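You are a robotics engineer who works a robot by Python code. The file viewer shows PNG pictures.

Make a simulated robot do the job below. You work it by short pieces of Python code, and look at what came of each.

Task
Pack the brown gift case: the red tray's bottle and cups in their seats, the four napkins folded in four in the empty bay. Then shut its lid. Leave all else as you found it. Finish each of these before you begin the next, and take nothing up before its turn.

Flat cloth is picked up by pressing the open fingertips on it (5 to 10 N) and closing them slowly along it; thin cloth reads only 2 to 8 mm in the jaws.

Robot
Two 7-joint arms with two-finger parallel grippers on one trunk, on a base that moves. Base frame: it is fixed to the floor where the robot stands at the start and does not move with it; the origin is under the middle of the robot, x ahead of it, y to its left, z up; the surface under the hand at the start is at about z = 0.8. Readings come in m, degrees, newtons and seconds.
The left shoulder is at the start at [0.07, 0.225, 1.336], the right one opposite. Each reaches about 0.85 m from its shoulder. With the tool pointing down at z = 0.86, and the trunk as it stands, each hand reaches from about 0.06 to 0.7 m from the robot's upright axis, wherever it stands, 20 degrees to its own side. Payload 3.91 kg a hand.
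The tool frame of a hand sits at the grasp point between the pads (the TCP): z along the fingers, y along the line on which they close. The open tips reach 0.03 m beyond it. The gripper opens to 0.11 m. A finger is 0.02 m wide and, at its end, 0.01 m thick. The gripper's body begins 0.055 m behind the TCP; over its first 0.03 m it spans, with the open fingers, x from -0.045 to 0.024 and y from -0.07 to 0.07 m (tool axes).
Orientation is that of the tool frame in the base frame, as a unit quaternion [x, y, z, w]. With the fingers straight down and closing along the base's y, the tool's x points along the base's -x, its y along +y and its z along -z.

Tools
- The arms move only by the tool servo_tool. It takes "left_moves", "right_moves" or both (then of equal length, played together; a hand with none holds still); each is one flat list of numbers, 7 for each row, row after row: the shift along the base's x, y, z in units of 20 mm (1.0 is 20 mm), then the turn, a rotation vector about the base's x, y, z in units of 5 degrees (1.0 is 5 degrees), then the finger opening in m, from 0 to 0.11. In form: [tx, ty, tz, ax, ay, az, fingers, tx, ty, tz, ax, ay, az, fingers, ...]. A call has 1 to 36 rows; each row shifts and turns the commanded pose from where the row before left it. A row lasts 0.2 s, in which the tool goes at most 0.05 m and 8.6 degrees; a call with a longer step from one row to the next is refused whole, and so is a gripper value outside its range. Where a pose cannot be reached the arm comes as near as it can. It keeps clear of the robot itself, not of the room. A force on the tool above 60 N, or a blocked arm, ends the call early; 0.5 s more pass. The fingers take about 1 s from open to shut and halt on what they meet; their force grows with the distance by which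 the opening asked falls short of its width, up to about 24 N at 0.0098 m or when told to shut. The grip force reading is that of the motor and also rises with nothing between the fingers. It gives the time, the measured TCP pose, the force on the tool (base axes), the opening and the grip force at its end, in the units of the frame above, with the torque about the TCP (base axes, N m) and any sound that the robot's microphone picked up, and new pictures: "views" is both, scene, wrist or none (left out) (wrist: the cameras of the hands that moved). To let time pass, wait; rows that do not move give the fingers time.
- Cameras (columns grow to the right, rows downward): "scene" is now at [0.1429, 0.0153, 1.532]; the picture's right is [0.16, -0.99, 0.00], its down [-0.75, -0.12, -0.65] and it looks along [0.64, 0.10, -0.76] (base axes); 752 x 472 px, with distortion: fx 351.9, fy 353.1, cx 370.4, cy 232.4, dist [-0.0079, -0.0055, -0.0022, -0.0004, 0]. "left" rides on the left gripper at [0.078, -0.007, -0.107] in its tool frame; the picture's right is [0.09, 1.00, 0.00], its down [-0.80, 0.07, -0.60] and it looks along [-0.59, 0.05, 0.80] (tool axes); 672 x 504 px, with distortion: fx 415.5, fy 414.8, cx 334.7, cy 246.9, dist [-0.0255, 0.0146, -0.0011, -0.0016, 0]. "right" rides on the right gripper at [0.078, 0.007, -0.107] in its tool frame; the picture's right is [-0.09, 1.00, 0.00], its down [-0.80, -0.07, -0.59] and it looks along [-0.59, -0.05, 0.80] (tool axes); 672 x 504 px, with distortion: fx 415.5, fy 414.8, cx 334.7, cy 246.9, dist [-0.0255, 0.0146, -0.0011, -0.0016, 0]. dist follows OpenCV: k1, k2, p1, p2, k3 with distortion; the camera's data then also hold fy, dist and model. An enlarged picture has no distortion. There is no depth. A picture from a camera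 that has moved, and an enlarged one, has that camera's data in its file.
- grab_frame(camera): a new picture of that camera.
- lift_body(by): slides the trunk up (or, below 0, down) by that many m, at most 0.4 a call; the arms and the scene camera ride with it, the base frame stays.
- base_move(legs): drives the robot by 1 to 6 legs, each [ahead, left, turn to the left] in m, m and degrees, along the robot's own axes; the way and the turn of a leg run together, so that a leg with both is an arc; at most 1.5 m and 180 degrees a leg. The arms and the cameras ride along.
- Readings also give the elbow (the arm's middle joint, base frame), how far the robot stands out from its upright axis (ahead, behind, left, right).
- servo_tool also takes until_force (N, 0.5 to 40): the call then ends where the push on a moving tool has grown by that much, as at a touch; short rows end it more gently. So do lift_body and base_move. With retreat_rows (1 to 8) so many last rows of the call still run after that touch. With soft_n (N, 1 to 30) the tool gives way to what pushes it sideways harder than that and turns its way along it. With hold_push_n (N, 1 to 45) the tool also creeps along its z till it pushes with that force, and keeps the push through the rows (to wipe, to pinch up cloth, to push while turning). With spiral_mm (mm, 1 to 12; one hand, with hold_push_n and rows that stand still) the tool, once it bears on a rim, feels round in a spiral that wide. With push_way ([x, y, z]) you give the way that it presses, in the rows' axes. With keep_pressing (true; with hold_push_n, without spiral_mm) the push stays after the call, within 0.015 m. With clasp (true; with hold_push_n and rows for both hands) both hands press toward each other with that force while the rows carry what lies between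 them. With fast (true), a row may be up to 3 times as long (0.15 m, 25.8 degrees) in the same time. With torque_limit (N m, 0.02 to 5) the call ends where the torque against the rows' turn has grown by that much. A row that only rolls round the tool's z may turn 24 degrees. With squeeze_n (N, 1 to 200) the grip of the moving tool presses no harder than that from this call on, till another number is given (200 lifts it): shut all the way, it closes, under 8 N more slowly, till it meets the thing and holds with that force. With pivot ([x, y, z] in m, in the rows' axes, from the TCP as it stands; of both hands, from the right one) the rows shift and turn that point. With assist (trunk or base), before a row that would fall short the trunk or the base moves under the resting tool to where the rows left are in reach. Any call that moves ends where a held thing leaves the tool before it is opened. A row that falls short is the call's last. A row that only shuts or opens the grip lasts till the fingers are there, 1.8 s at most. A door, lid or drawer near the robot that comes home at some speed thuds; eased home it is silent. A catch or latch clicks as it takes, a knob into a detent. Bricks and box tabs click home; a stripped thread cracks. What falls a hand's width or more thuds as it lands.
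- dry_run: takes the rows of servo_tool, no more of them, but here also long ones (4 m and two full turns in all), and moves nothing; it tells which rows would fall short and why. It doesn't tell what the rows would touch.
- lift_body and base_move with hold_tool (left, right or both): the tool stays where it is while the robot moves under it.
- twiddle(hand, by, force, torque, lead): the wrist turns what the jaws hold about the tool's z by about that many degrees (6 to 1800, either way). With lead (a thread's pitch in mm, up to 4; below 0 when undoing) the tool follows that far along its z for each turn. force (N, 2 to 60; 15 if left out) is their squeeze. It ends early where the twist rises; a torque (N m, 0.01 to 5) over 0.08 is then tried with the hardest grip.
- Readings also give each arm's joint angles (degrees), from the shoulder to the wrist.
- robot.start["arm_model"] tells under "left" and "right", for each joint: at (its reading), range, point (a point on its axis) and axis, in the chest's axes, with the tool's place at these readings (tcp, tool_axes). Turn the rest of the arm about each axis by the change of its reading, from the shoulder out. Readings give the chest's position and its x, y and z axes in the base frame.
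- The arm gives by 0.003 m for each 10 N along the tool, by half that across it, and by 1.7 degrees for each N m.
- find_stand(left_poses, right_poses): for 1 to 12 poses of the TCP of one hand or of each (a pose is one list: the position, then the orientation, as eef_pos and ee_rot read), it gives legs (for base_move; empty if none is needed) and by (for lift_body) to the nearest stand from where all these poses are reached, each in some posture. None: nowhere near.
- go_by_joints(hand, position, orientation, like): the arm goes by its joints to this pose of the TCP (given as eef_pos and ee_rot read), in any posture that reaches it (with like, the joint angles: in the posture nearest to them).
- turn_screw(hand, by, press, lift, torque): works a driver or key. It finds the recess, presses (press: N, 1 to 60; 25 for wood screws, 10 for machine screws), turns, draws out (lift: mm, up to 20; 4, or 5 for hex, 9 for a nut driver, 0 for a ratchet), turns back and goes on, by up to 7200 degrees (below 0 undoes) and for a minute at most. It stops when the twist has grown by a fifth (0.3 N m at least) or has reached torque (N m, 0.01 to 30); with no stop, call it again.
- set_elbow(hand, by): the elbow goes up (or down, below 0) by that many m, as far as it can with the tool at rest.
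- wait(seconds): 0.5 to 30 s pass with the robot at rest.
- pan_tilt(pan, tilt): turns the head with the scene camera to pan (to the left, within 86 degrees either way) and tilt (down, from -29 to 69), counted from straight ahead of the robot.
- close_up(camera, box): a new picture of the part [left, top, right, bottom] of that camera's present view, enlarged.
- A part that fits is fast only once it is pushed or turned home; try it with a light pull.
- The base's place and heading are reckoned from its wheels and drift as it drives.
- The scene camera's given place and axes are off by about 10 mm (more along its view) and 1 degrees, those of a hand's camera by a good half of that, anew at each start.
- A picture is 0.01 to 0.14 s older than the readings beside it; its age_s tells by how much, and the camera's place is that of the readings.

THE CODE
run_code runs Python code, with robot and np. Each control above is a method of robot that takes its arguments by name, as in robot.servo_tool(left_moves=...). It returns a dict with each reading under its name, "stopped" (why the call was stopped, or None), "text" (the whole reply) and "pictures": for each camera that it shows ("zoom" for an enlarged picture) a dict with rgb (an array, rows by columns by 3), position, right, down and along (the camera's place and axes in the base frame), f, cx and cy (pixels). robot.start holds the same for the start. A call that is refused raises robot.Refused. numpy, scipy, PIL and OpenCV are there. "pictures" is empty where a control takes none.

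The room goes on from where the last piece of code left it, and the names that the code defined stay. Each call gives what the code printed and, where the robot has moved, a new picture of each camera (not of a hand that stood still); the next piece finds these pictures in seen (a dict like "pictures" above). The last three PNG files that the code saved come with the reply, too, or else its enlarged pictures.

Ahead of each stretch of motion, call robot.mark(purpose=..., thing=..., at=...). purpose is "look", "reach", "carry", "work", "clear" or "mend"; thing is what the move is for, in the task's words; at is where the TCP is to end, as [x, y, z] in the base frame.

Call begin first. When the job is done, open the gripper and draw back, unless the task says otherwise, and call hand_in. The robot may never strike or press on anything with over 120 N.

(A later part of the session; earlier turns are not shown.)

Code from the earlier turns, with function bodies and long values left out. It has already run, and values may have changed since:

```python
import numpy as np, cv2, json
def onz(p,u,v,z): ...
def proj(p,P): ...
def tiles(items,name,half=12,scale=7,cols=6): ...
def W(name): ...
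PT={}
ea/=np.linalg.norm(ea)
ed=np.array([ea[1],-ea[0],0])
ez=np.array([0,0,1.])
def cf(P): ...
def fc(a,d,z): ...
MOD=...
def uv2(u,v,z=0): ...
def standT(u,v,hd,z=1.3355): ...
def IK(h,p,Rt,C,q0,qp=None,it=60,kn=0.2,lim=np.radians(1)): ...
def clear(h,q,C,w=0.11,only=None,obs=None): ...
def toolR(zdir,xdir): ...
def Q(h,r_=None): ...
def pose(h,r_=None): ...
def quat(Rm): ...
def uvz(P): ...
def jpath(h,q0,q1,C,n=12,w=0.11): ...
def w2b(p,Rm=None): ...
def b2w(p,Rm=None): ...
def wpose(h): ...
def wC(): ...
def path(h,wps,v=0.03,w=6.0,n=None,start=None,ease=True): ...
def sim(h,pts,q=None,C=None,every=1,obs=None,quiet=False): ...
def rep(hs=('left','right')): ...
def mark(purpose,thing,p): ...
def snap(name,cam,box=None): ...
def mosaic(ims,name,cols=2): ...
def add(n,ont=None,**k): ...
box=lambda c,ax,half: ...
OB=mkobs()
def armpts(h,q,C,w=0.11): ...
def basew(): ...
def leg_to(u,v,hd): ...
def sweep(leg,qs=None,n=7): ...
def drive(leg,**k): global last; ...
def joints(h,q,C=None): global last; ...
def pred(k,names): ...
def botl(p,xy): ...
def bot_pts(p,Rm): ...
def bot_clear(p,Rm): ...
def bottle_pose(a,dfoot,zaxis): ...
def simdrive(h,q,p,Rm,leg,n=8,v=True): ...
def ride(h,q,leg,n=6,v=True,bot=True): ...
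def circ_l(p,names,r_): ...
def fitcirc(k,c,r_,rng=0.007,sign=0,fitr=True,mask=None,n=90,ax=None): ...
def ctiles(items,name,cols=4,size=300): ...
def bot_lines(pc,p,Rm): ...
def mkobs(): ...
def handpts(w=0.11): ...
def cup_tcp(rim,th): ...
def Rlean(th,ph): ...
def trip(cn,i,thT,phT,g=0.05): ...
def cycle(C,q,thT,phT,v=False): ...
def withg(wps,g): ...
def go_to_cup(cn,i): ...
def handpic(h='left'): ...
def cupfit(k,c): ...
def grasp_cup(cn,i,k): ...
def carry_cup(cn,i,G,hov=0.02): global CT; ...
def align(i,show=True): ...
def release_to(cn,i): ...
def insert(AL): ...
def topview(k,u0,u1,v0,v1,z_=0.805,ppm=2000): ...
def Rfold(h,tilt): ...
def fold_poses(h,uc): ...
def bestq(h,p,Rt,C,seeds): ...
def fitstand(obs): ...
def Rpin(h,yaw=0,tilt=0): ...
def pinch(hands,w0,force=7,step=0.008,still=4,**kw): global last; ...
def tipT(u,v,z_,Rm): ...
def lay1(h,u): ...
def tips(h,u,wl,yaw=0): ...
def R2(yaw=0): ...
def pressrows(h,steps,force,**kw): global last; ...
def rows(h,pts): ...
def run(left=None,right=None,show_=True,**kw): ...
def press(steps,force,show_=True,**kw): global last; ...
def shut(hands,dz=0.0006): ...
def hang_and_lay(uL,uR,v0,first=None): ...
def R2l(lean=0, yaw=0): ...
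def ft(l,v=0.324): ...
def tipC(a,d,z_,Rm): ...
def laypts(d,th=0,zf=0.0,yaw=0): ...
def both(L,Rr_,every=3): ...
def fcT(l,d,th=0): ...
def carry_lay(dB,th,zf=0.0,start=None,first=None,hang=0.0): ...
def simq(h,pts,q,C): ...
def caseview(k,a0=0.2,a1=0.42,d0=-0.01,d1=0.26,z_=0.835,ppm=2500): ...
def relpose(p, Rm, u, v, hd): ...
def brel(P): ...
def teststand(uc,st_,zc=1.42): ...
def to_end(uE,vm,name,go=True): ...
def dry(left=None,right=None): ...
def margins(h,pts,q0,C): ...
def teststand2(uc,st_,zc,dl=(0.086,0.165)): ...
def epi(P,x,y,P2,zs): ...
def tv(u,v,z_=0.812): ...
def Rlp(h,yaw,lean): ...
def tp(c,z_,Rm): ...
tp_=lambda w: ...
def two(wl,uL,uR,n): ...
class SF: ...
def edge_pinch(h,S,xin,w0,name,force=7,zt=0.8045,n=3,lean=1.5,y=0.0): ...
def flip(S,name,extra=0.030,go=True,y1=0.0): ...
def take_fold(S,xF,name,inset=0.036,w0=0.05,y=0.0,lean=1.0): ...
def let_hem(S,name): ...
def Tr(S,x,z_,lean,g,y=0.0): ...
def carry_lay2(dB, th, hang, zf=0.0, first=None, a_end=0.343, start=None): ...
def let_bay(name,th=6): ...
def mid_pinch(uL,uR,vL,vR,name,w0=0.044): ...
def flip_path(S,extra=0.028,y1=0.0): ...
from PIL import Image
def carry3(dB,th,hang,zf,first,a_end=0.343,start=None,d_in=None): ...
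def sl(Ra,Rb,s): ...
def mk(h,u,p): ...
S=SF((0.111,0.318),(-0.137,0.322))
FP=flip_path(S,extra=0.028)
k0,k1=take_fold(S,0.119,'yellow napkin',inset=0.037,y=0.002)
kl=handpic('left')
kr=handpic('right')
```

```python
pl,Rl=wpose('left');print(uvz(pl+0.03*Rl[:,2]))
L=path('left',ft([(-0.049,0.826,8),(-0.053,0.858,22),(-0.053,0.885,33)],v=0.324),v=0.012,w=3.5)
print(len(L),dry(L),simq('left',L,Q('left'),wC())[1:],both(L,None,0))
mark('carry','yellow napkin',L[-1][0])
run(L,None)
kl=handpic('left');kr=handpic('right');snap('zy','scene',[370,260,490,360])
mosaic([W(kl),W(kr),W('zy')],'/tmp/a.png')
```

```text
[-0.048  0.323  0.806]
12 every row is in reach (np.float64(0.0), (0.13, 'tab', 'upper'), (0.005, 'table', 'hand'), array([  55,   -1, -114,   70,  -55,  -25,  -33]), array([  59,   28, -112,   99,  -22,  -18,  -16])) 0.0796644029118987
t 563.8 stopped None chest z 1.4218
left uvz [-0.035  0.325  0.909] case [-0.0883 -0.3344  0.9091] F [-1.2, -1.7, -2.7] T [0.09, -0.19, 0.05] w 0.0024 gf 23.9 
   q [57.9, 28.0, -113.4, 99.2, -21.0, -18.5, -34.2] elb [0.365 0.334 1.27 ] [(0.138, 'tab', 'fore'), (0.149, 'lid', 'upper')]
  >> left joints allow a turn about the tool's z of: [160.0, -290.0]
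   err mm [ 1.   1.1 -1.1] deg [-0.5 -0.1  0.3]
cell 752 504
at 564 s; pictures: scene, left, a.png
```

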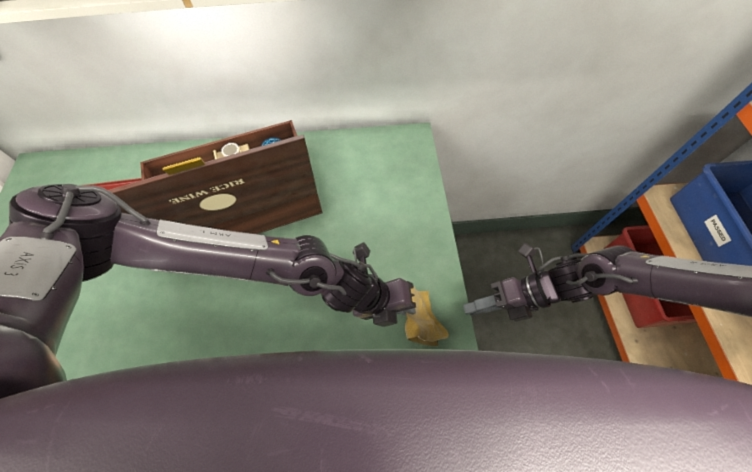

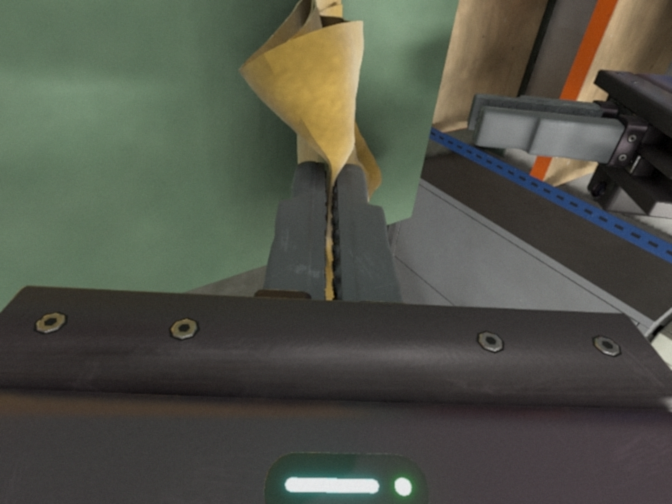

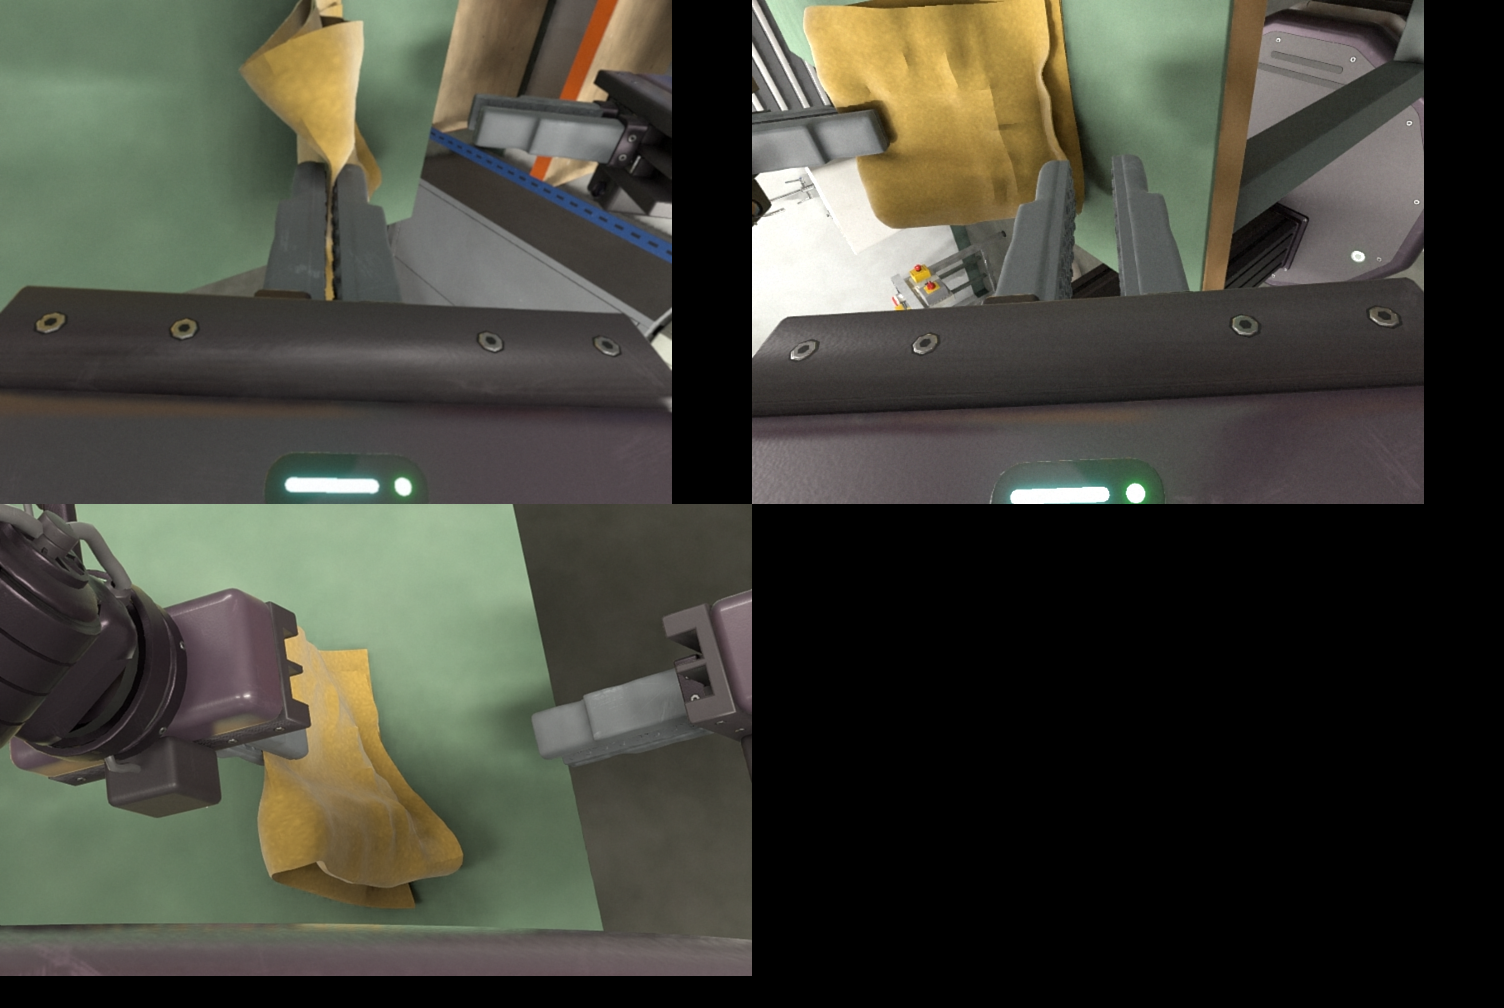

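```python
snap('z1','left',[210,0,440,175]);Image.fromarray(W('z1')['rgb']).save('/tmp/a.png')
snap('z3','right',[30,0,370,255]);Image.fromarray(W('z3')['rgb']).save('/tmp/b.png')
snap('z4','scene',[390,280,460,350]);Image.fromarray(W('z4')['rgb']).save('/tmp/c.png')
```

```text
at 564 s; pictures: a.png, b.png, c.png
```

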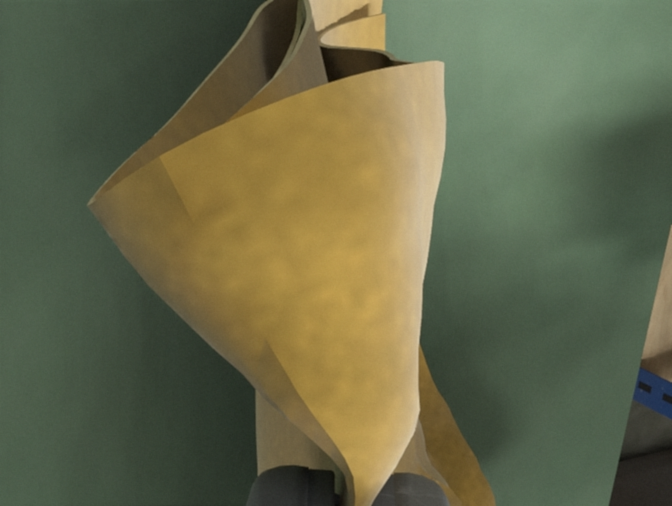

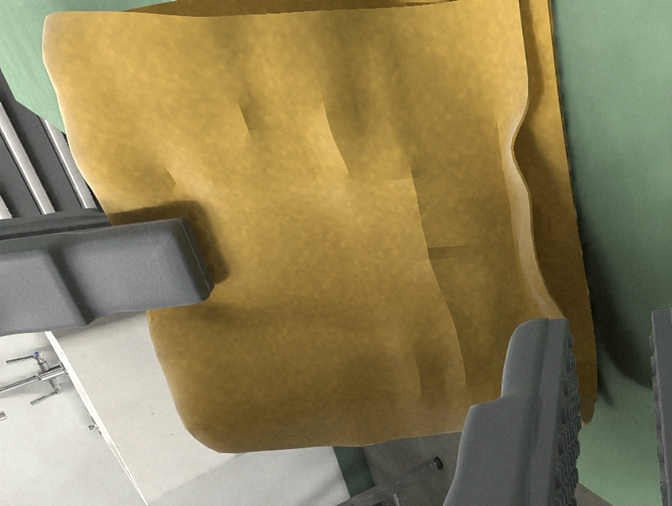

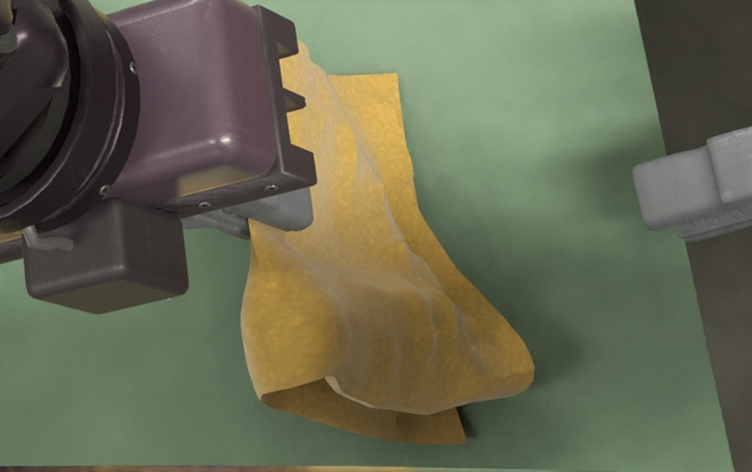

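```python
L=path('left',ft([(-0.05,0.908,39),(-0.04,0.93,43)],v=0.324),v=0.012,w=3.5)
print(len(L),dry(L),simq('left',L,Q('left'),wC())[1:],both(L,None,0))
run(L,None)
kl=handpic('left');kr=handpic('right');snap('z4','scene',[380,270,460,350])
snap('z3','right',[0,0,340,255])
mosaic([W(kl),W('z3'),W('z4')],'/tmp/a.png')
```

```text
6 every row is in reach (np.float64(0.0), (0.138, 'tab', 'fore'), (0.081, 'table', 'hand'), array([  58,   29, -113,   99,  -20,  -17,  -39]), array([  59,   38, -113,  107,  -14,  -11,  -35])) 0.11570653708351242
t 565.7 stopped None chest z 1.4217
left uvz [-0.02   0.323  0.952] case [-0.073  -0.3313  0.9517] F [-1.8, -2.3, -2.0] T [0.21, -0.15, 0.13] w 0.0024 gf 23.8 
   q [59.5, 37.8, -114.0, 107.4, -13.7, -12.0, -39.2] elb [0.411 0.321 1.289] [(0.144, 'tab', 'fore'), (0.155, 'lid', 'fore')]
  >> left joints allow a turn about the tool's z of: [150.0, -270.0]
   err mm [-0.6  0.2 -0.2] deg [ 0.2  0.  -0.2]
cell 752 506
at 566 s; pictures: scene, left, a.png
```

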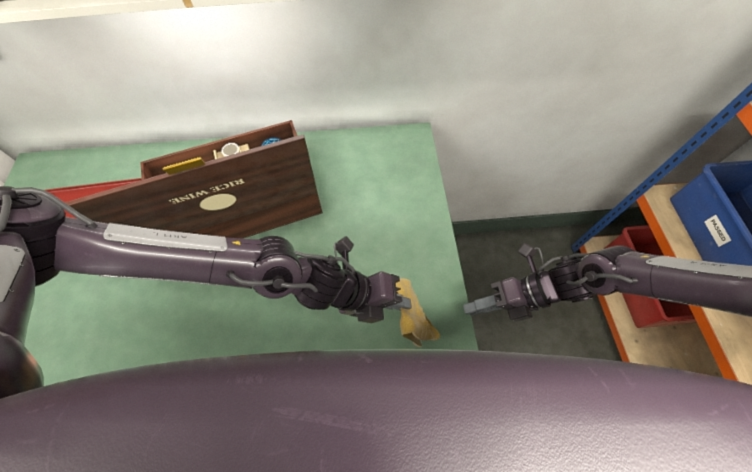

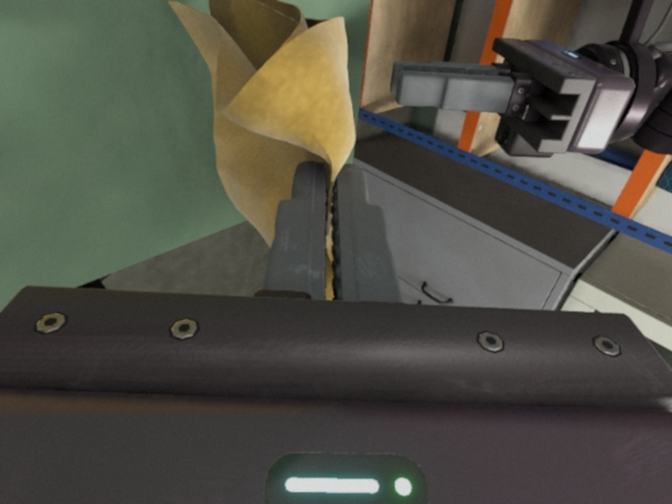

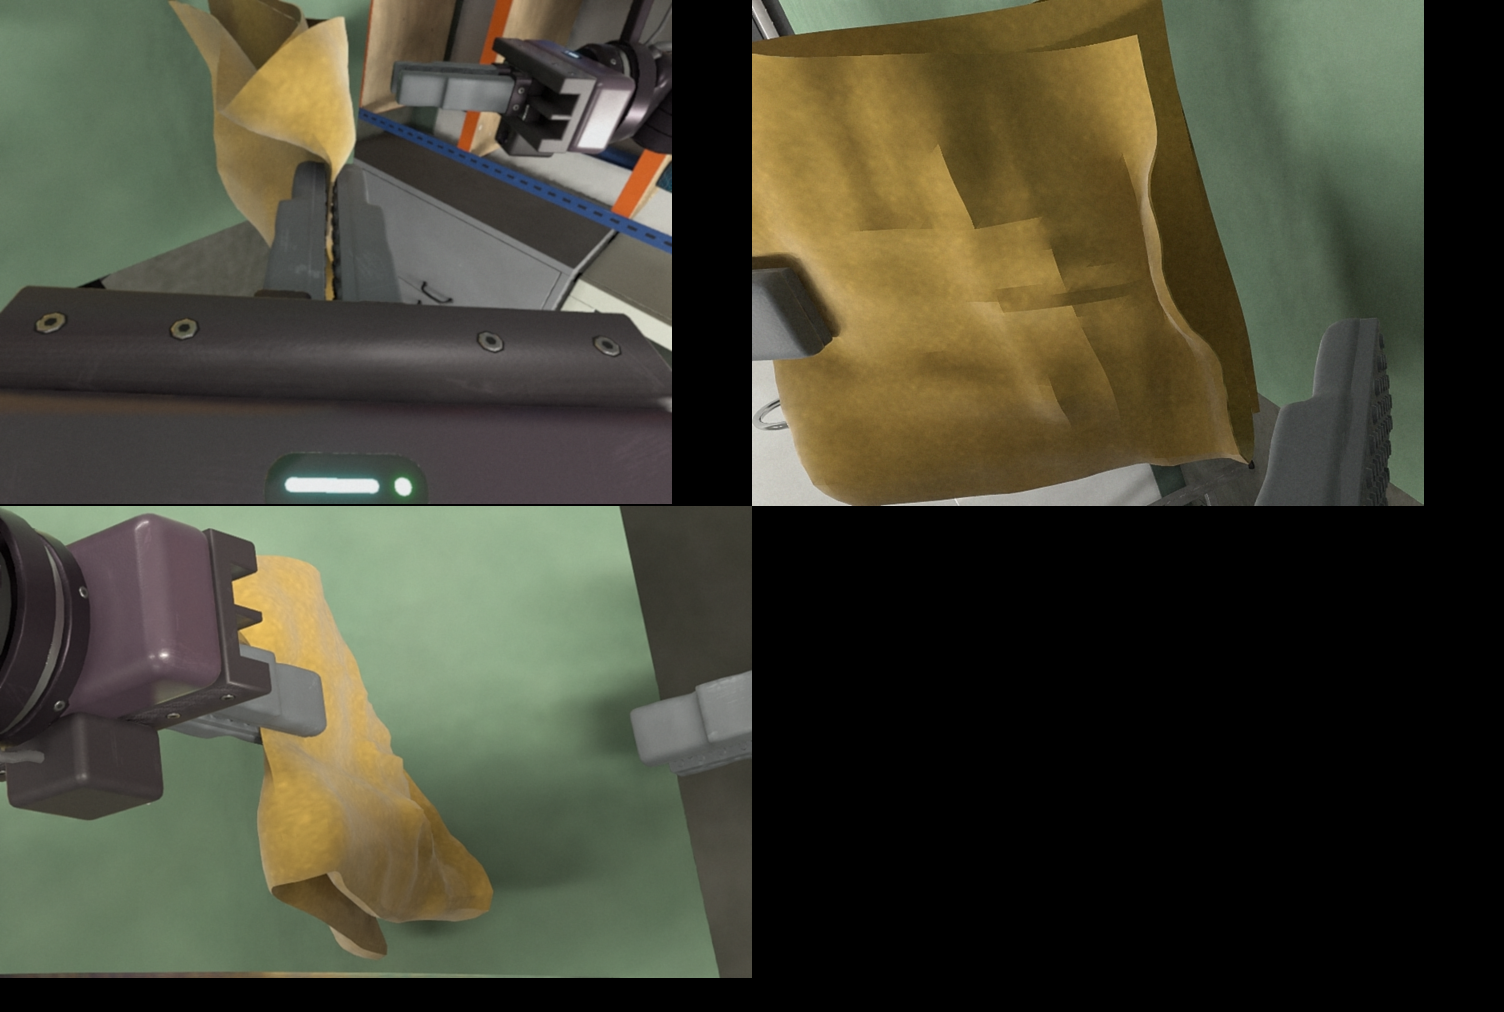

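```python
snap('z1','left',[150,0,400,190]);Image.fromarray(W('z1')['rgb']).save('/tmp/a.png')
for a,b in [(171,2),(222,112),(343,17),(298,8)]:
    print((a,b),[uvz(onz(W(kl),a,b,z_)).round(3).tolist() for z_ in (0.82,0.84,0.9,0.94)])
print(OB.keys() if isinstance(OB,dict) else OB)
print(np.degrees(MOD['left']['rng']).round())
```

```text
(171, 2) [[-0.038, 0.37, 0.82], [-0.028, 0.372, 0.84], [-0.0, 0.381, 0.9], [0.019, 0.386, 0.94]]
(222, 112) [[-0.06, 0.315, 0.82], [-0.048, 0.323, 0.84], [-0.014, 0.347, 0.9], [0.009, 0.363, 0.94]]
(343, 17) [[-0.15, 0.36, 0.82], [-0.13, 0.363, 0.84], [-0.069, 0.375, 0.9], [-0.029, 0.382, 0.94]]
(298, 8) [[-0.113, 0.365, 0.82], [-0.097, 0.369, 0.84], [-0.047, 0.378, 0.9], [-0.013, 0.385, 0.94]]
dict_keys(['lid', 'tab', 'shelf', 'wall', 'table', 'wr', 'wl', 'wn', 'wf'])
[[ -66.  170.]
 [ -23.  147.]
 [-147.  147.]
 [   2.  144.]
 [ -84.   84.]
 [-115.  115.]
 [-172.  172.]]
at 566 s; pictures: a.png
```

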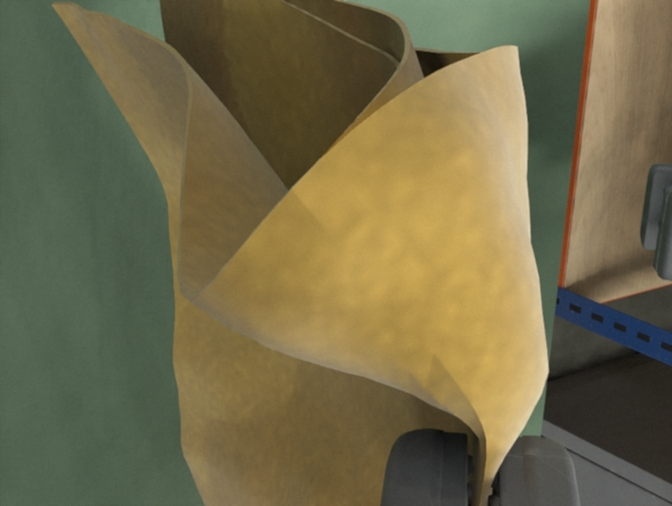

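```python
HG=[0.0,0.909]   # hinge d,z
def lidF(phi):
    t=np.radians(phi);return ed*np.cos(t)+ez*np.sin(t),-ed*np.sin(t)+ez*np.cos(t)
def lidP(phi,r_,x,h_,w,i=40,aE=0.398):
    # x: how far the lower finger's inner tip corner is inside the left edge; h_: its offset along the lid's outer normal
    rh,nh=lidF(phi);t=np.radians(i);zt=-ea*np.cos(t)-nh*np.sin(t);up=-ea*np.sin(t)+nh*np.cos(t)
    P=fc(aE-x,HG[0],HG[1])+r_*rh+h_*nh
    return (P-0.03*zt+w/2*up,toolR(zt,rh),w)
OB2={k:v for k,v in OB.items() if k not in('lid','tab')}
def lidtest(st_,zc,r_=0.19,i=40):
    C=standT(*st_,zc);q=np.radians([70,55,-107,114,-30,1,-34]);rg=np.degrees(MOD['left']['rng']);out=[];em=0;wa=(9,)
    for phi in np.linspace(2,102.5,21):
        p,Rm,g=lidP(phi,r_,0.015,-0.013,0.034,i);q,e=IK('left',p,Rm,C,q,it=60);out.append(np.degrees(q));em=max(em,e);wa=min(wa,clear('left',q,C,g,'arm',obs=OB2)[0])
    out=np.array(out);m=np.minimum(out.min(0)-rg[:,0],rg[:,1]-out.max(0));print('   lid',r_,i,'e%.3f'%em,wa,'j%d:%d'%(m.argmin()+1,m.min()),out[0].round(),out[-1].round())
for st_ in [(0.33,0.045,-4),(0.36,0.05,-8),(0.33,0.05,-14),(0.40,0.05,-15)]:
    teststand2(None,st_,1.42,dl=(0.165,));lidtest(st_,1.42);lidtest(st_,1.42,0.16,45)
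```

```text
(0.33, 0.045, -4) 1.42
   lay 0.165 ('e0.000', (0.041, 'shelf'), 'j3:29', 'q4>38')
   lid 0.19 40 e0.165 (0.053, 'table', 'wrist') j3:1 [  55.   18. -113.    3.    0.   68.  -29.] [  19.   66.  -94.  107.   66.   18. -137.]
   lid 0.16 45 e0.000 (0.113, 'wl', 'flange') j5:2 [  63.   37. -107.   40.  -20.   45.  -45.] [  33.   57. -116.   97.   81.    8. -133.]
(0.36, 0.05, -8) 1.42
   lay 0.165 ('e0.000', (0.038, 'shelf'), 'j3:30', 'q4>48')
   lid 0.19 40 e0.000 (0.113, 'wl', 'flange') j5:4 [  59.   37. -105.   34.  -13.   51.  -41.] [  34.   63. -117.  108.   80.   10. -138.]
   lid 0.16 45 e0.000 (0.113, 'wl', 'flange') j5:1 [  62.   44. -106.   52.  -17.   38.  -42.] [  27.   56. -111.  100.   83.    8. -138.]
(0.33, 0.05, -14) 1.42
   lay 0.165 ('e0.000', (0.034, 'shelf'), 'j3:28', 'q4>56')
   lid 0.19 40 e0.000 (0.113, 'wl', 'flange') j5:1 [  56.   48. -105.   40.   -6.   52.  -38.] [  16.   70. -102.  108.   82.   16. -135.]
   lid 0.16 45 e0.000 (0.113, 'wl', 'flange') j5:1 [  60.   55. -107.   56.  -11.   40.  -40.] [   6.   63.  -91.  101.   83.   14. -135.]
(0.4, 0.05, -15) 1.42
   lay 0.165 ('e0.000', (0.03, 'shelf'), 'j3:30', 'q4>58')
   lid 0.19 40 e0.000 (0.113, 'wl', 'flange') j5:1 [  58.   49. -105.   50.   -6.   42.  -35.] [  22.   62. -108.  110.   83.    9. -144.]
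   lid 0.16 45 e0.000 (0.113, 'wl', 'flange') j5:1 [  62.   54. -108.   63.  -10.   32.  -36.] [  12.   55.  -96.  102.   83.    9. -144.]
at 566 s; pictures: none, as the robot has not moved
```

```python
def lidP(phi,r_,x,h_,w,i=40,psi=0,aE=0.398):
    rh,nh=lidF(phi);t=np.radians(i);s_=np.radians(psi);inw=-ea*np.cos(s_)-rh*np.sin(s_);xx=rh*np.cos(s_)-ea*np.sin(s_)
    zt=inw*np.cos(t)-nh*np.sin(t);up=inw*np.sin(t)+nh*np.cos(t)
    P=fc(aE-x,HG[0],HG[1])+r_*rh+h_*nh
    return (P-0.03*zt+w/2*up,toolR(zt,xx),w)
def lidtest(st_,zc,r_=0.19,i0=15,psi0=35,i1=42,psi1=0):
    C=standT(*st_,zc);q=np.radians([70,55,-107,114,-30,1,-34]);rg=np.degrees(MOD['left']['rng']);out=[];em=0;wa=(9,)
    for phi in np.linspace(2,102.5,21):
        f=phi/102.5;p,Rm,g=lidP(phi,r_,0.015,-0.013,0.034,i1+(i0-i1)*f,psi1+(psi0-psi1)*f);q,e=IK('left',p,Rm,C,q,it=60);out.append(np.degrees(q));em=max(em,e);wa=min(wa,clear('left',q,C,g,'arm',obs=OB2)[0])
    out=np.array(out);m=np.minimum(out.min(0)-rg[:,0],rg[:,1]-out.max(0));print('   lid',r_,i0,psi0,'e%.3f'%em,wa,'j%d:%d'%(m.argmin()+1,m.min()),out[0].round(),out[-1].round())
for st_ in [(0.36,0.05,-8),(0.38,0.05,-12)]:
    print(st_)
    for i0,psi0 in [(15,35),(15,45),(25,40),(40,35),(5,30)]: lidtest(st_,1.42,0.18,i0,psi0)
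```

```text
(0.36, 0.05, -8)
   lid 0.18 15 35 e0.000 (0.113, 'wl', 'flange') j4:14 [  61.   39. -105.   40.  -15.   47.  -42.] [  68.   92. -121.  130.   13.   -2. -147.]
   lid 0.18 15 45 e0.000 (0.113, 'wl', 'flange') j4:9 [  61.   39. -105.   40.  -15.   47.  -42.] [  77.   92. -123.  135.    1.  -15. -146.]
   lid 0.18 25 40 e0.000 (0.113, 'wl', 'flange') j4:10 [  61.   39. -105.   40.  -15.   47.  -42.] [  65.   87. -127.  134.   28.  -17. -156.]
   lid 0.18 40 35 e0.000 (0.113, 'wl', 'flange') j7:2 [  61.   39. -105.   41.  -15.   47.  -42.] [  51.   70. -129.  127.   66.  -20. -169.]
   lid 0.18 5 30 e0.000 (0.113, 'wl', 'flange') j4:20 [  60.   39. -105.   40.  -14.   47.  -42.] [  70.   92. -116.  124.    3.   14. -143.]
(0.38, 0.05, -12)
   lid 0.18 15 35 e0.000 (0.113, 'wl', 'flange') j4:11 [  60.   46. -105.   48.  -11.   43.  -39.] [  65.   94. -122.  132.   17.   -4. -149.]
   lid 0.18 15 45 e0.000 (0.113, 'wl', 'flange') j4:6 [  60.   46. -105.   48.  -11.   43.  -39.] [  73.   95. -123.  137.    5.  -18. -147.]
   lid 0.18 25 40 e0.000 (0.113, 'wl', 'flange') j4:8 [  60.   46. -105.   48.  -11.   43.  -39.] [  63.   87. -128.  135.   35.  -19. -159.]
   lid 0.18 40 35 e0.000 (0.113, 'wl', 'flange') j7:0 [  60.   46. -105.   49.  -12.   42.  -39.] [  60.   63. -144.  128.   80.  -25. -171.]
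   lid 0.18 5 30 e0.000 (0.113, 'wl', 'flange') j4:17 [  60.   46. -105.   48.  -11.   43.  -39.] [  66.   95. -116.  127.    6.   11. -143.]
at 566 s; pictures: none, as the robot has not moved
```

```python
ST=(0.36,0.05,-8)
pr,Rr=wpose('right')
L=path('left',ft([(0.0,0.955,45),(0.05,0.965,46)],v=0.31),v=0.02,w=3.5)
Rr_=path('right',[(uv2(-0.225,0.28,0.95),R2l(-30),0.06)],n=len(L))
a=simq('left',L,Q('left'),wC());b=simq('right',Rr_,Q('right'),wC());d=dry(L,Rr_);print(len(L),d,a[1:],b[1:])
leg=leg_to(*ST);print(leg);sweep(leg,{'left':a[0],'right':b[0]})
```

```text
8 every row is in reach (np.float64(0.0), (0.144, 'tab', 'fore'), (0.125, 'table', 'hand'), array([  60,   39, -118,  108,  -14,  -11,  -48]), array([  63,   58, -114,  118,  -12,   -3,  -39])) (np.float64(0.0), (0.154, 'table', 'flange'), (0.036, 'table', 'hand'), array([  48,   58, -106,   82,  -36,    5,  -74]), array([  58,   77, -106,  112,  -23,   33,  -69]))
[0.0038411938852548557, 0.32312483892009075, -3.6034768571862443]
[0.039 0.011] -4 [('l', (0.138, 'lid', 'hand')), ('r', (0.117, 'table', 'hand'))]
[0.093 0.016] -5 [('l', (0.119, 'lid', 'hand')), ('r', (0.113, 'table', 'hand'))]
[0.146 0.022] -6 [('l', (0.1, 'lid', 'hand')), ('r', (0.113, 'table', 'hand'))]
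[0.2   0.028] -6 [('l', (0.08, 'lid', 'hand')), ('r', (0.113, 'table', 'hand'))]
[0.253 0.035] -7 [('l', (0.06, 'lid', 'hand')), ('r', (0.113, 'table', 'hand'))]
[0.307 0.042] -7 [('l', (0.039, 'lid', 'hand')), ('r', (0.113, 'table', 'hand'))]
[0.36 0.05] -8 [('l', (0.017, 'lid', 'hand')), ('r', (0.113, 'table', 'hand'))]
at 566 s; pictures: scene
```

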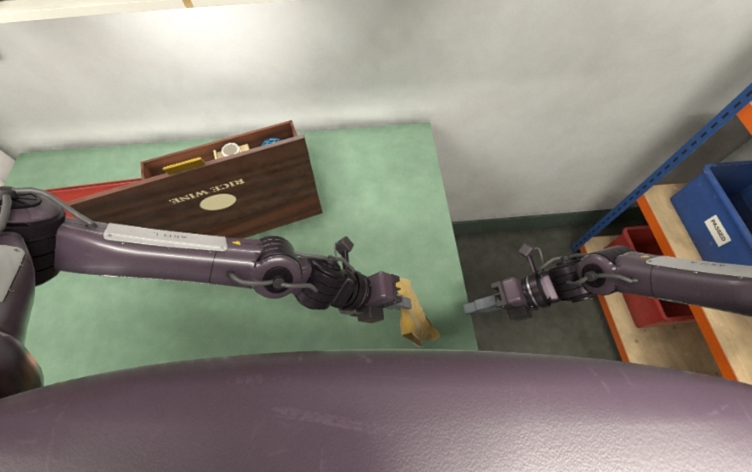

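```python
L=path('left',ft([(-0.01,0.955,45)],v=0.305)+ft([(0.03,0.965,46)],v=0.275),v=0.02,w=3.5)
Rr_=path('right',[(uv2(-0.225,0.28,0.95),R2l(-30),0.06)],n=len(L))
a=simq('left',L,Q('left'),wC());b=simq('right',Rr_,Q('right'),wC());d=dry(L,Rr_);print(len(L),d,a[1:],b[1:])
leg=leg_to(*ST);sweep(leg,{'left':a[0],'right':b[0]},n=3)
C_,w_=ride('left',a[0],leg,v=False,bot=False);print(w_)
assert d.startswith('every') and w_[0]>0.045
mark('carry','yellow napkin',tipC(0.343,0.165,0.895,Rlean(6,22)))
run(L,Rr_)
drive(leg_to(*ST));rep()
snap('s90','scene');p=W('s90')
names=['case_nl','case_nr','case_flt','case_frt','tab_fr','lid_rt','lid_lt']
it=[]
for n in names:
    u_,v_=proj(p,PT[n])[0];print(n,round(u_,1),round(v_,1));it.append((n,p,u_,v_))
tiles(it,'/tmp/a.png',cols=7,scale=9)
```

```text
7 every row is in reach (np.float64(0.0), (0.144, 'tab', 'fore'), (0.126, 'table', 'hand'), array([  60,   39, -119,  108,  -14,  -11,  -49]), array([  61,   56, -114,  122,   -9,   -9,  -39])) (np.float64(0.0), (0.156, 'table', 'flange'), (0.037, 'table', 'hand'), array([  48,   59, -106,   83,  -36,    5,  -74]), array([  58,   77, -106,  112,  -23,   32,  -69]))
[0.039 0.011] -4 [('l', (0.155, 'table', 'hand')), ('r', (0.117, 'table', 'hand'))]
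[0.2   0.028] -6 [('l', (0.118, 'lid', 'hand')), ('r', (0.113, 'table', 'hand'))]
[0.36 0.05] -8 [('l', (0.056, 'lid', 'hand')), ('r', (0.113, 'table', 'hand'))]
(0.056, 'lid', 'hand')
t 568.0 stopped None chest z 1.4217
left uvz [0.052 0.275 0.986] case [ 0.0087 -0.3586  0.986 ] F [-2.0, -2.0, -2.2] T [0.07, -0.05, 0.13] w 0.0024 gf 24.3 
   q [59.2, 56.5, -118.1, 122.4, -9.1, -10.1, -49.4] elb [0.486 0.267 1.321] [(0.185, 'tab', 'fore'), (0.192, 'lid', 'fore')]
right uvz [-0.225  0.281  0.95 ] case [-0.2595 -0.4282  0.9497] F [-0.7, 0.6, -0.5] T [0.26, -0.31, -0.1] w 0.0598 gf 0.0 
   q [56.2, 77.7, -104.6, 112.6, -35.4, 4.8, -69.9] elb [-0.484  0.105  1.372] [(0.245, 'table', 'flange'), (0.353, 'shelf', 'wrist')]
  >> left joints allow a turn about the tool's z of: [130.0, -230.0]
  >> right joints allow a turn about the tool's z of: [240.0, -100.0]
   err mm [0.1 0.  0.2] deg [ 0.2 -0.  -0.2]
   err mm [ 0.4 -0.5 -0.3] deg [-0.2 -0.2  0.1]
stand 9 [0.358 0.048] -7.9 None
t 570.7 stopped None chest z 1.4217
left uvz [0.353 0.314 0.987] case [ 0.288  -0.2391  0.9866] F [-1.2, -1.0, -2.8] T [-0.12, -0.02, 0.11] w 0.0024 gf 24.2 
   q [59.2, 56.6, -118.1, 122.5, -9.1, -10.2, -49.4] elb [0.789 0.332 1.322] [(0.088, 'lid', 'wrist'), (0.176, 'tab', 'flange')]
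right uvz [0.076 0.303 0.949] case [ 0.0246 -0.3253  0.9492] F [-0.8, 0.1, 0.2] T [-0.01, -0.2, -0.14] w 0.0598 gf 0.0 
   q [56.2, 77.7, -104.6, 112.6, -35.4, 4.9, -70.0] elb [-0.169  0.113  1.372] [(0.226, 'table', 'flange'), (0.262, 'lid', 'flange')]
case_nl 285.6 270.7
case_nr 429.5 213.9
case_flt 247.1 171.2
case_frt 391.9 121.6
tab_fr 515.6 118.6
lid_rt 473.4 137.1
lid_lt 244.7 220.0
at 571 s; pictures: scene, right, left, a.png
```

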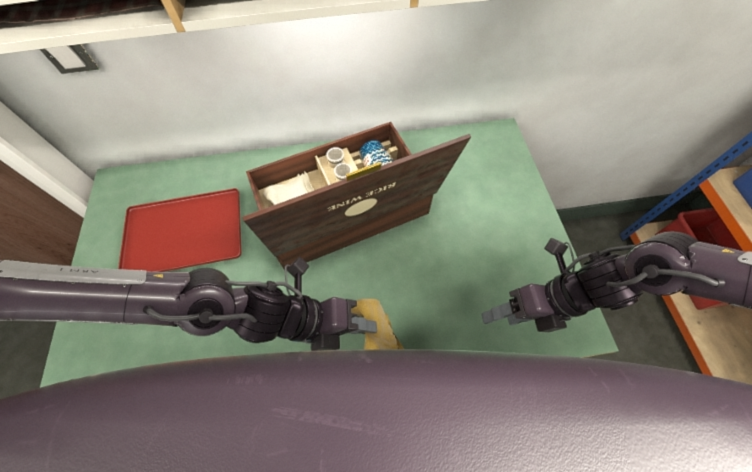

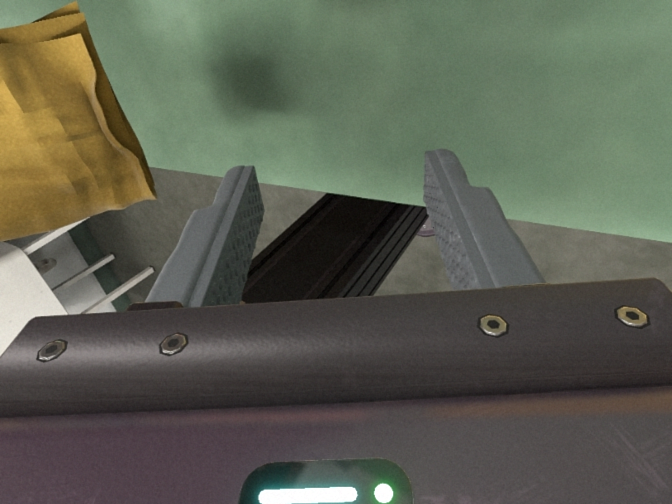

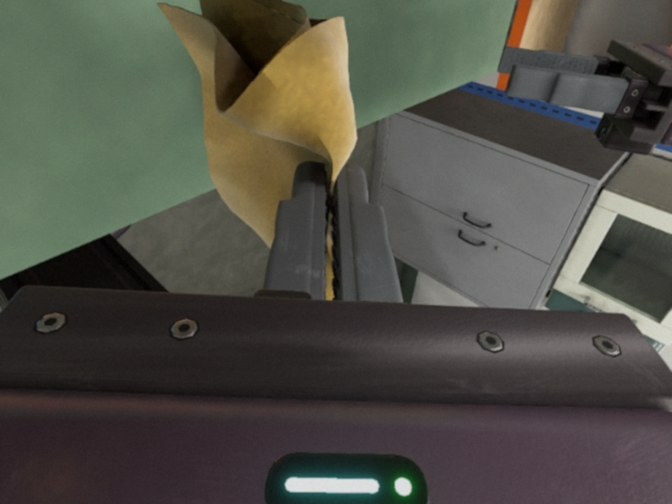

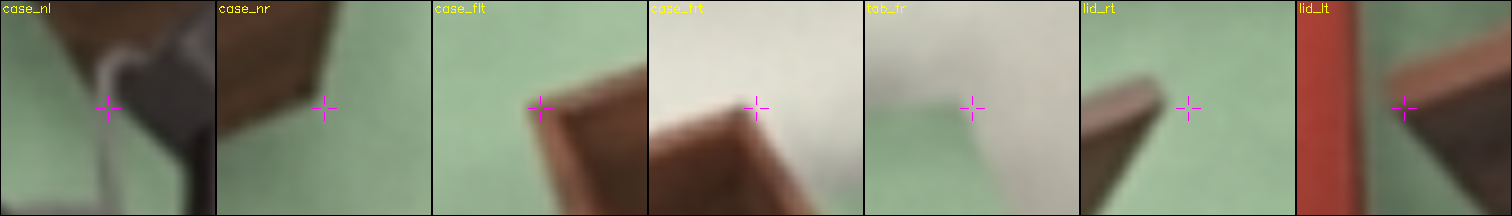

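```python
fitstand([('case_nr','s90',428.7,212.8),('case_flt','s90',245.5,170.65),('case_frt','s90',391.0,120.8),('tab_fr','s90',514.6,118.4),('lid_rt','s90',471.1,135.9),('lid_lt','s90',243.1,219.1)])
dB=0.163;th=6
first=[(tipT(0.44,0.318,0.985,R2l(47)),R2l(47),0.0),(tipT(0.575,0.395,1.012,R2l(48,-6)),R2l(48,-6),0.0),(tipC(0.478,0.0,1.03,Rlean(3,48)),Rlean(3,48),0.0)]
car=first+[(tipC(0.448,0.11,1.037,Rlean(th,50)),Rlean(th,50),0.0),(tipC(0.375,0.155,1.035,Rlean(th,48)),Rlean(th,48),0.0)]+fcT([(0.305,1.018,41),(0.277,0.998,35)],dB,th)
L=path('left',car,v=0.027)
d=dry(L);r_=simq('left',L,Q('left'),wC());print(len(L),d,r_[1:])
lay=fcT([(0.265,0.980,32),(0.272,0.961,30),(0.297,0.946,27),(0.324,0.924,24),(0.346,0.896,22)],dB,6)
L2=path('left',lay,v=0.015,start=L[-1]);print(simq('left',L2,r_[0],wC())[1:])
snap('z5','scene',[235,140,355,220]);Image.fromarray(W('z5')['rgb']).save('/tmp/a.png')
```

```text
stand shift [-3.33 -1.43  0.01] res [-0.9  1.2  1.7 -0.4 -0.6  0.6 -0.2 -1.   0.8  0.5 -0.1 -0.5]
28 every row is in reach (np.float64(0.0), (0.041, 'shelf', 'fore'), (0.041, 'lid', 'hand'), array([  60,   42, -122,   69,  -35,   -8,  -70]), array([  80,   92, -109,  126,   -9,   34,  -30]))
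(np.float64(0.0), (0.042, 'shelf', 'fore'), (0.02, 'wl', 'hand'), array([  73,   36, -117,   57,  -31,   15,  -34]), array([  79,   41, -111,   68,  -29,   17,  -29]))
at 571 s; pictures: scene, a.png
```

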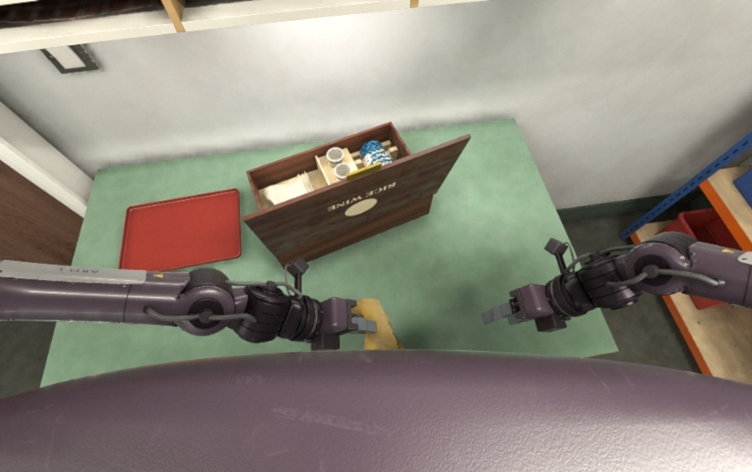

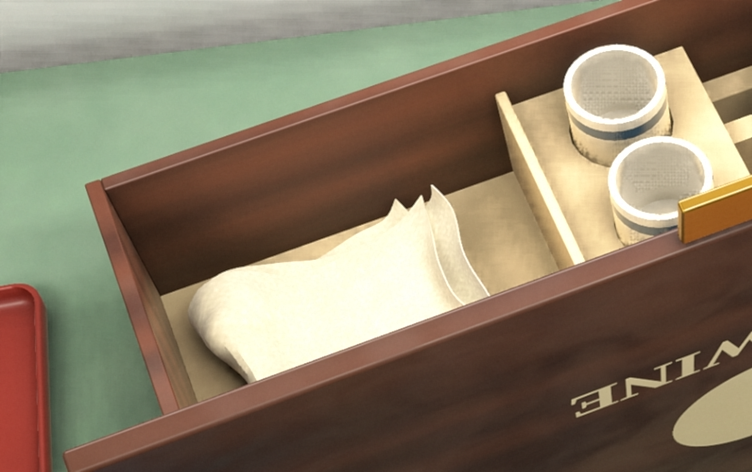

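```python
assert d.startswith('every')
mark('carry','yellow napkin',L2[-1][0])
run(L,None)
kl=handpic('left');snap('z5','scene',[215,110,385,225]);mosaic([W(kl),W('z5')],'/tmp/a.png')
```

```text
t 578.0 stopped None chest z 1.4219
left uvz [0.467 0.697 1.022] case [0.2948 0.16   1.0219] F [-3.0, -1.5, -2.1] T [0.08, -0.26, 0.16] w 0.0024 gf 23.8 
   q [79.5, 43.4, -109.4, 71.5, -29.4, 15.6, -29.8] elb [0.729 0.398 1.373] [(0.041, 'shelf', 'fore'), (0.142, 'lid', 'wrist')]
  >> left joints allow a turn about the tool's z of: [160.0, -310.0]
   err mm [ 0.3  0.6 -0.5] deg [-0.2  0.2  0. ]
cell 752 504
at 578 s; pictures: scene, left, a.png
```

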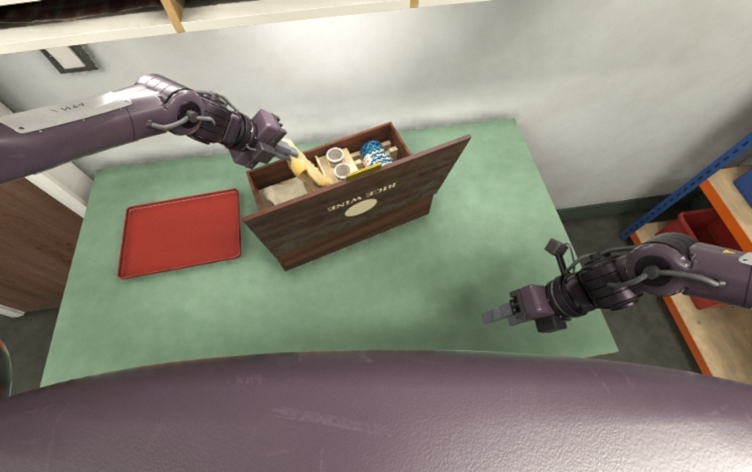

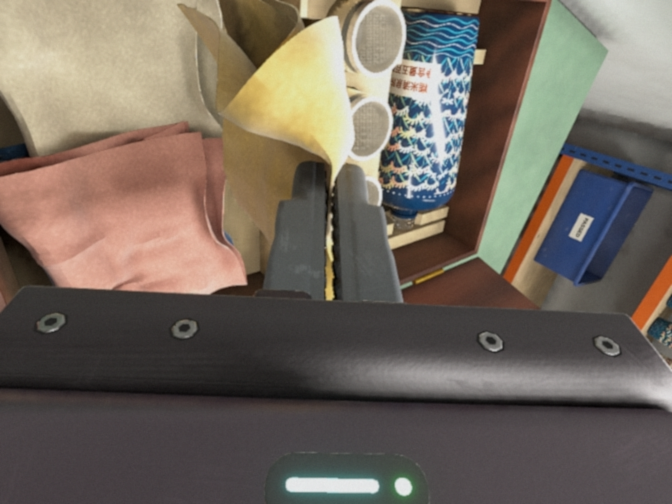

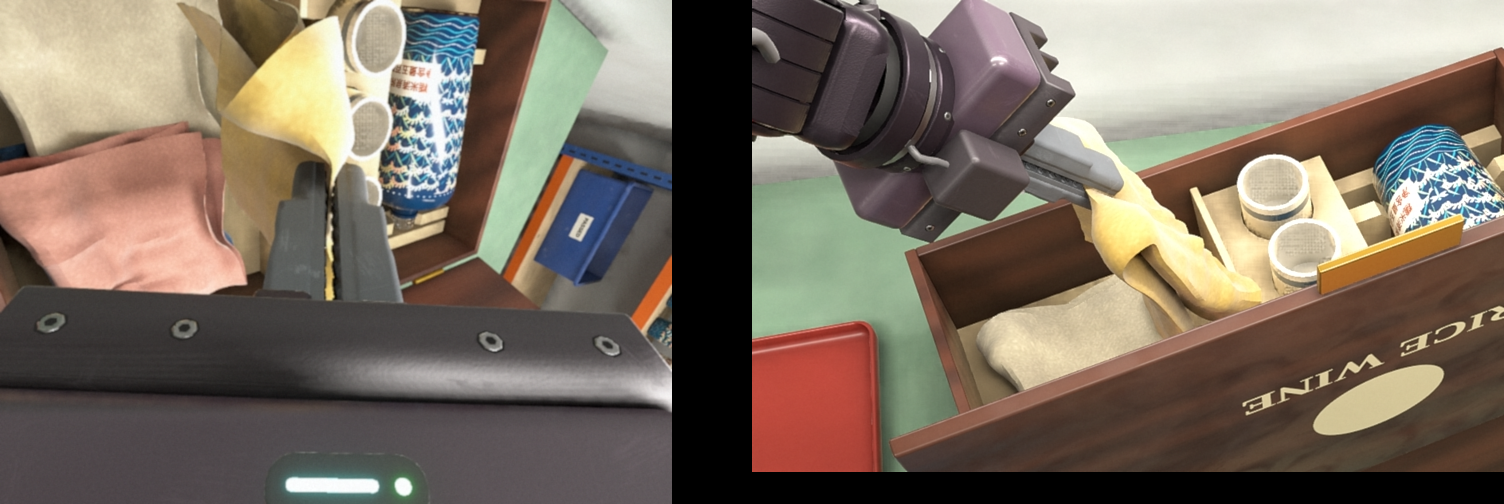

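```python
for nm,p,a,b in [('bot far',W(kl),178,3),('inner',W(kl),298,8),('top far',W(kl),338,17),('bot near',W(kl),275,245),('top near',W('z5'),510,292),('bot near s',W('z5'),440,328),('fold near',W('z5'),368,280),('far top',W('z5'),340,125)]:
    print(nm,[cf(onz(p,a,b,z_)).round(3).tolist() for z_ in (0.89,0.91,0.93,0.98)])
Image.fromarray(caseview(kl,0.17,0.42,-0.01,0.26,z_=0.868)).save('/tmp/a.png')
```

```text
bot far [[0.294, 0.217, 0.89], [0.3, 0.218, 0.91], [0.307, 0.218, 0.93], [0.324, 0.22, 0.98]]
inner [[0.227, 0.219, 0.89], [0.24, 0.22, 0.91], [0.252, 0.22, 0.93], [0.284, 0.221, 0.98]]
top far [[0.199, 0.216, 0.89], [0.214, 0.217, 0.91], [0.229, 0.217, 0.93], [0.267, 0.219, 0.98]]
bot near [[0.24, 0.07, 0.89], [0.251, 0.084, 0.91], [0.263, 0.097, 0.93], [0.292, 0.131, 0.98]]
top near [[0.209, 0.14, 0.89], [0.212, 0.126, 0.91], [0.215, 0.111, 0.93], [0.223, 0.075, 0.98]]
bot near s [[0.257, 0.133, 0.89], [0.259, 0.118, 0.91], [0.26, 0.104, 0.93], [0.265, 0.068, 0.98]]
fold near [[0.285, 0.184, 0.89], [0.286, 0.169, 0.91], [0.287, 0.153, 0.93], [0.29, 0.113, 0.98]]
far top [[0.264, 0.311, 0.89], [0.265, 0.291, 0.91], [0.267, 0.272, 0.93], [0.27, 0.224, 0.98]]
at 578 s; pictures: a.png
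```

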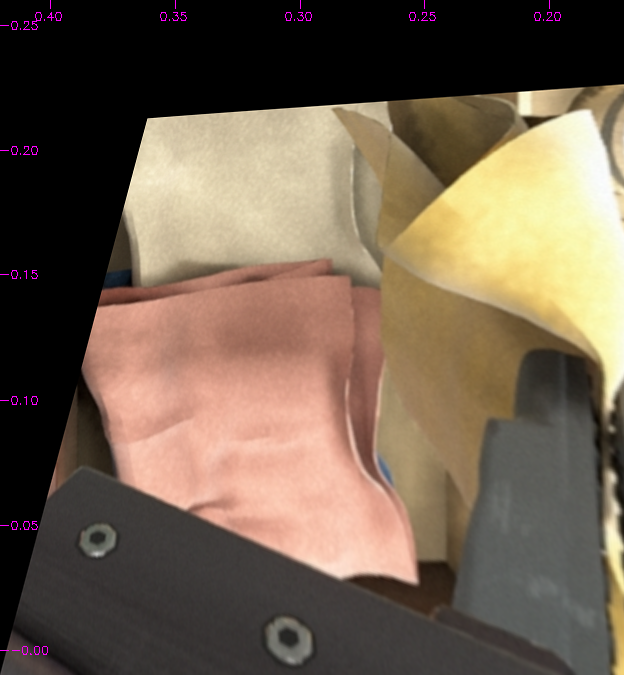

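```python
dB=0.162
L=path('left',fcT([(0.258,0.988,39),(0.252,0.968,40)],dB,6),v=0.012)
d=dry(L);r_=simq('left',L,Q('left'),wC());print(len(L),d,r_[1:])
assert d.startswith('every') and r_[2][0]>0.03
run(L,None)
kl=handpic('left');snap('z5','scene',[215,110,385,225]);mosaic([W(kl),W('z5')],'/tmp/a.png')
```

```text
6 every row is in reach (np.float64(0.0), (0.044, 'shelf', 'fore'), (0.088, 'wf', 'hand'), array([  73,   38, -109,   63,  -29,   17,  -30]), array([  79,   42, -108,   69,  -22,   19,  -30]))
t 580.0 stopped None chest z 1.4219
left uvz [0.445 0.702 0.991] case [0.2715 0.1591 0.9909] F [-2.7, -2.3, -2.1] T [0.04, -0.23, 0.22] w 0.0024 gf 24.0 
   q [73.1, 39.4, -107.5, 65.3, -22.4, 17.8, -30.8] elb [0.712 0.402 1.345] [(0.073, 'shelf', 'fore'), (0.12, 'lid', 'fore')]
  >> left joints allow a turn about the tool's z of: [170.0, -320.0]
   err mm [0.3 0.3 0. ] deg [ 0.1 -0.1 -0.1]
cell 752 504
at 581 s; pictures: scene, left, a.png
```

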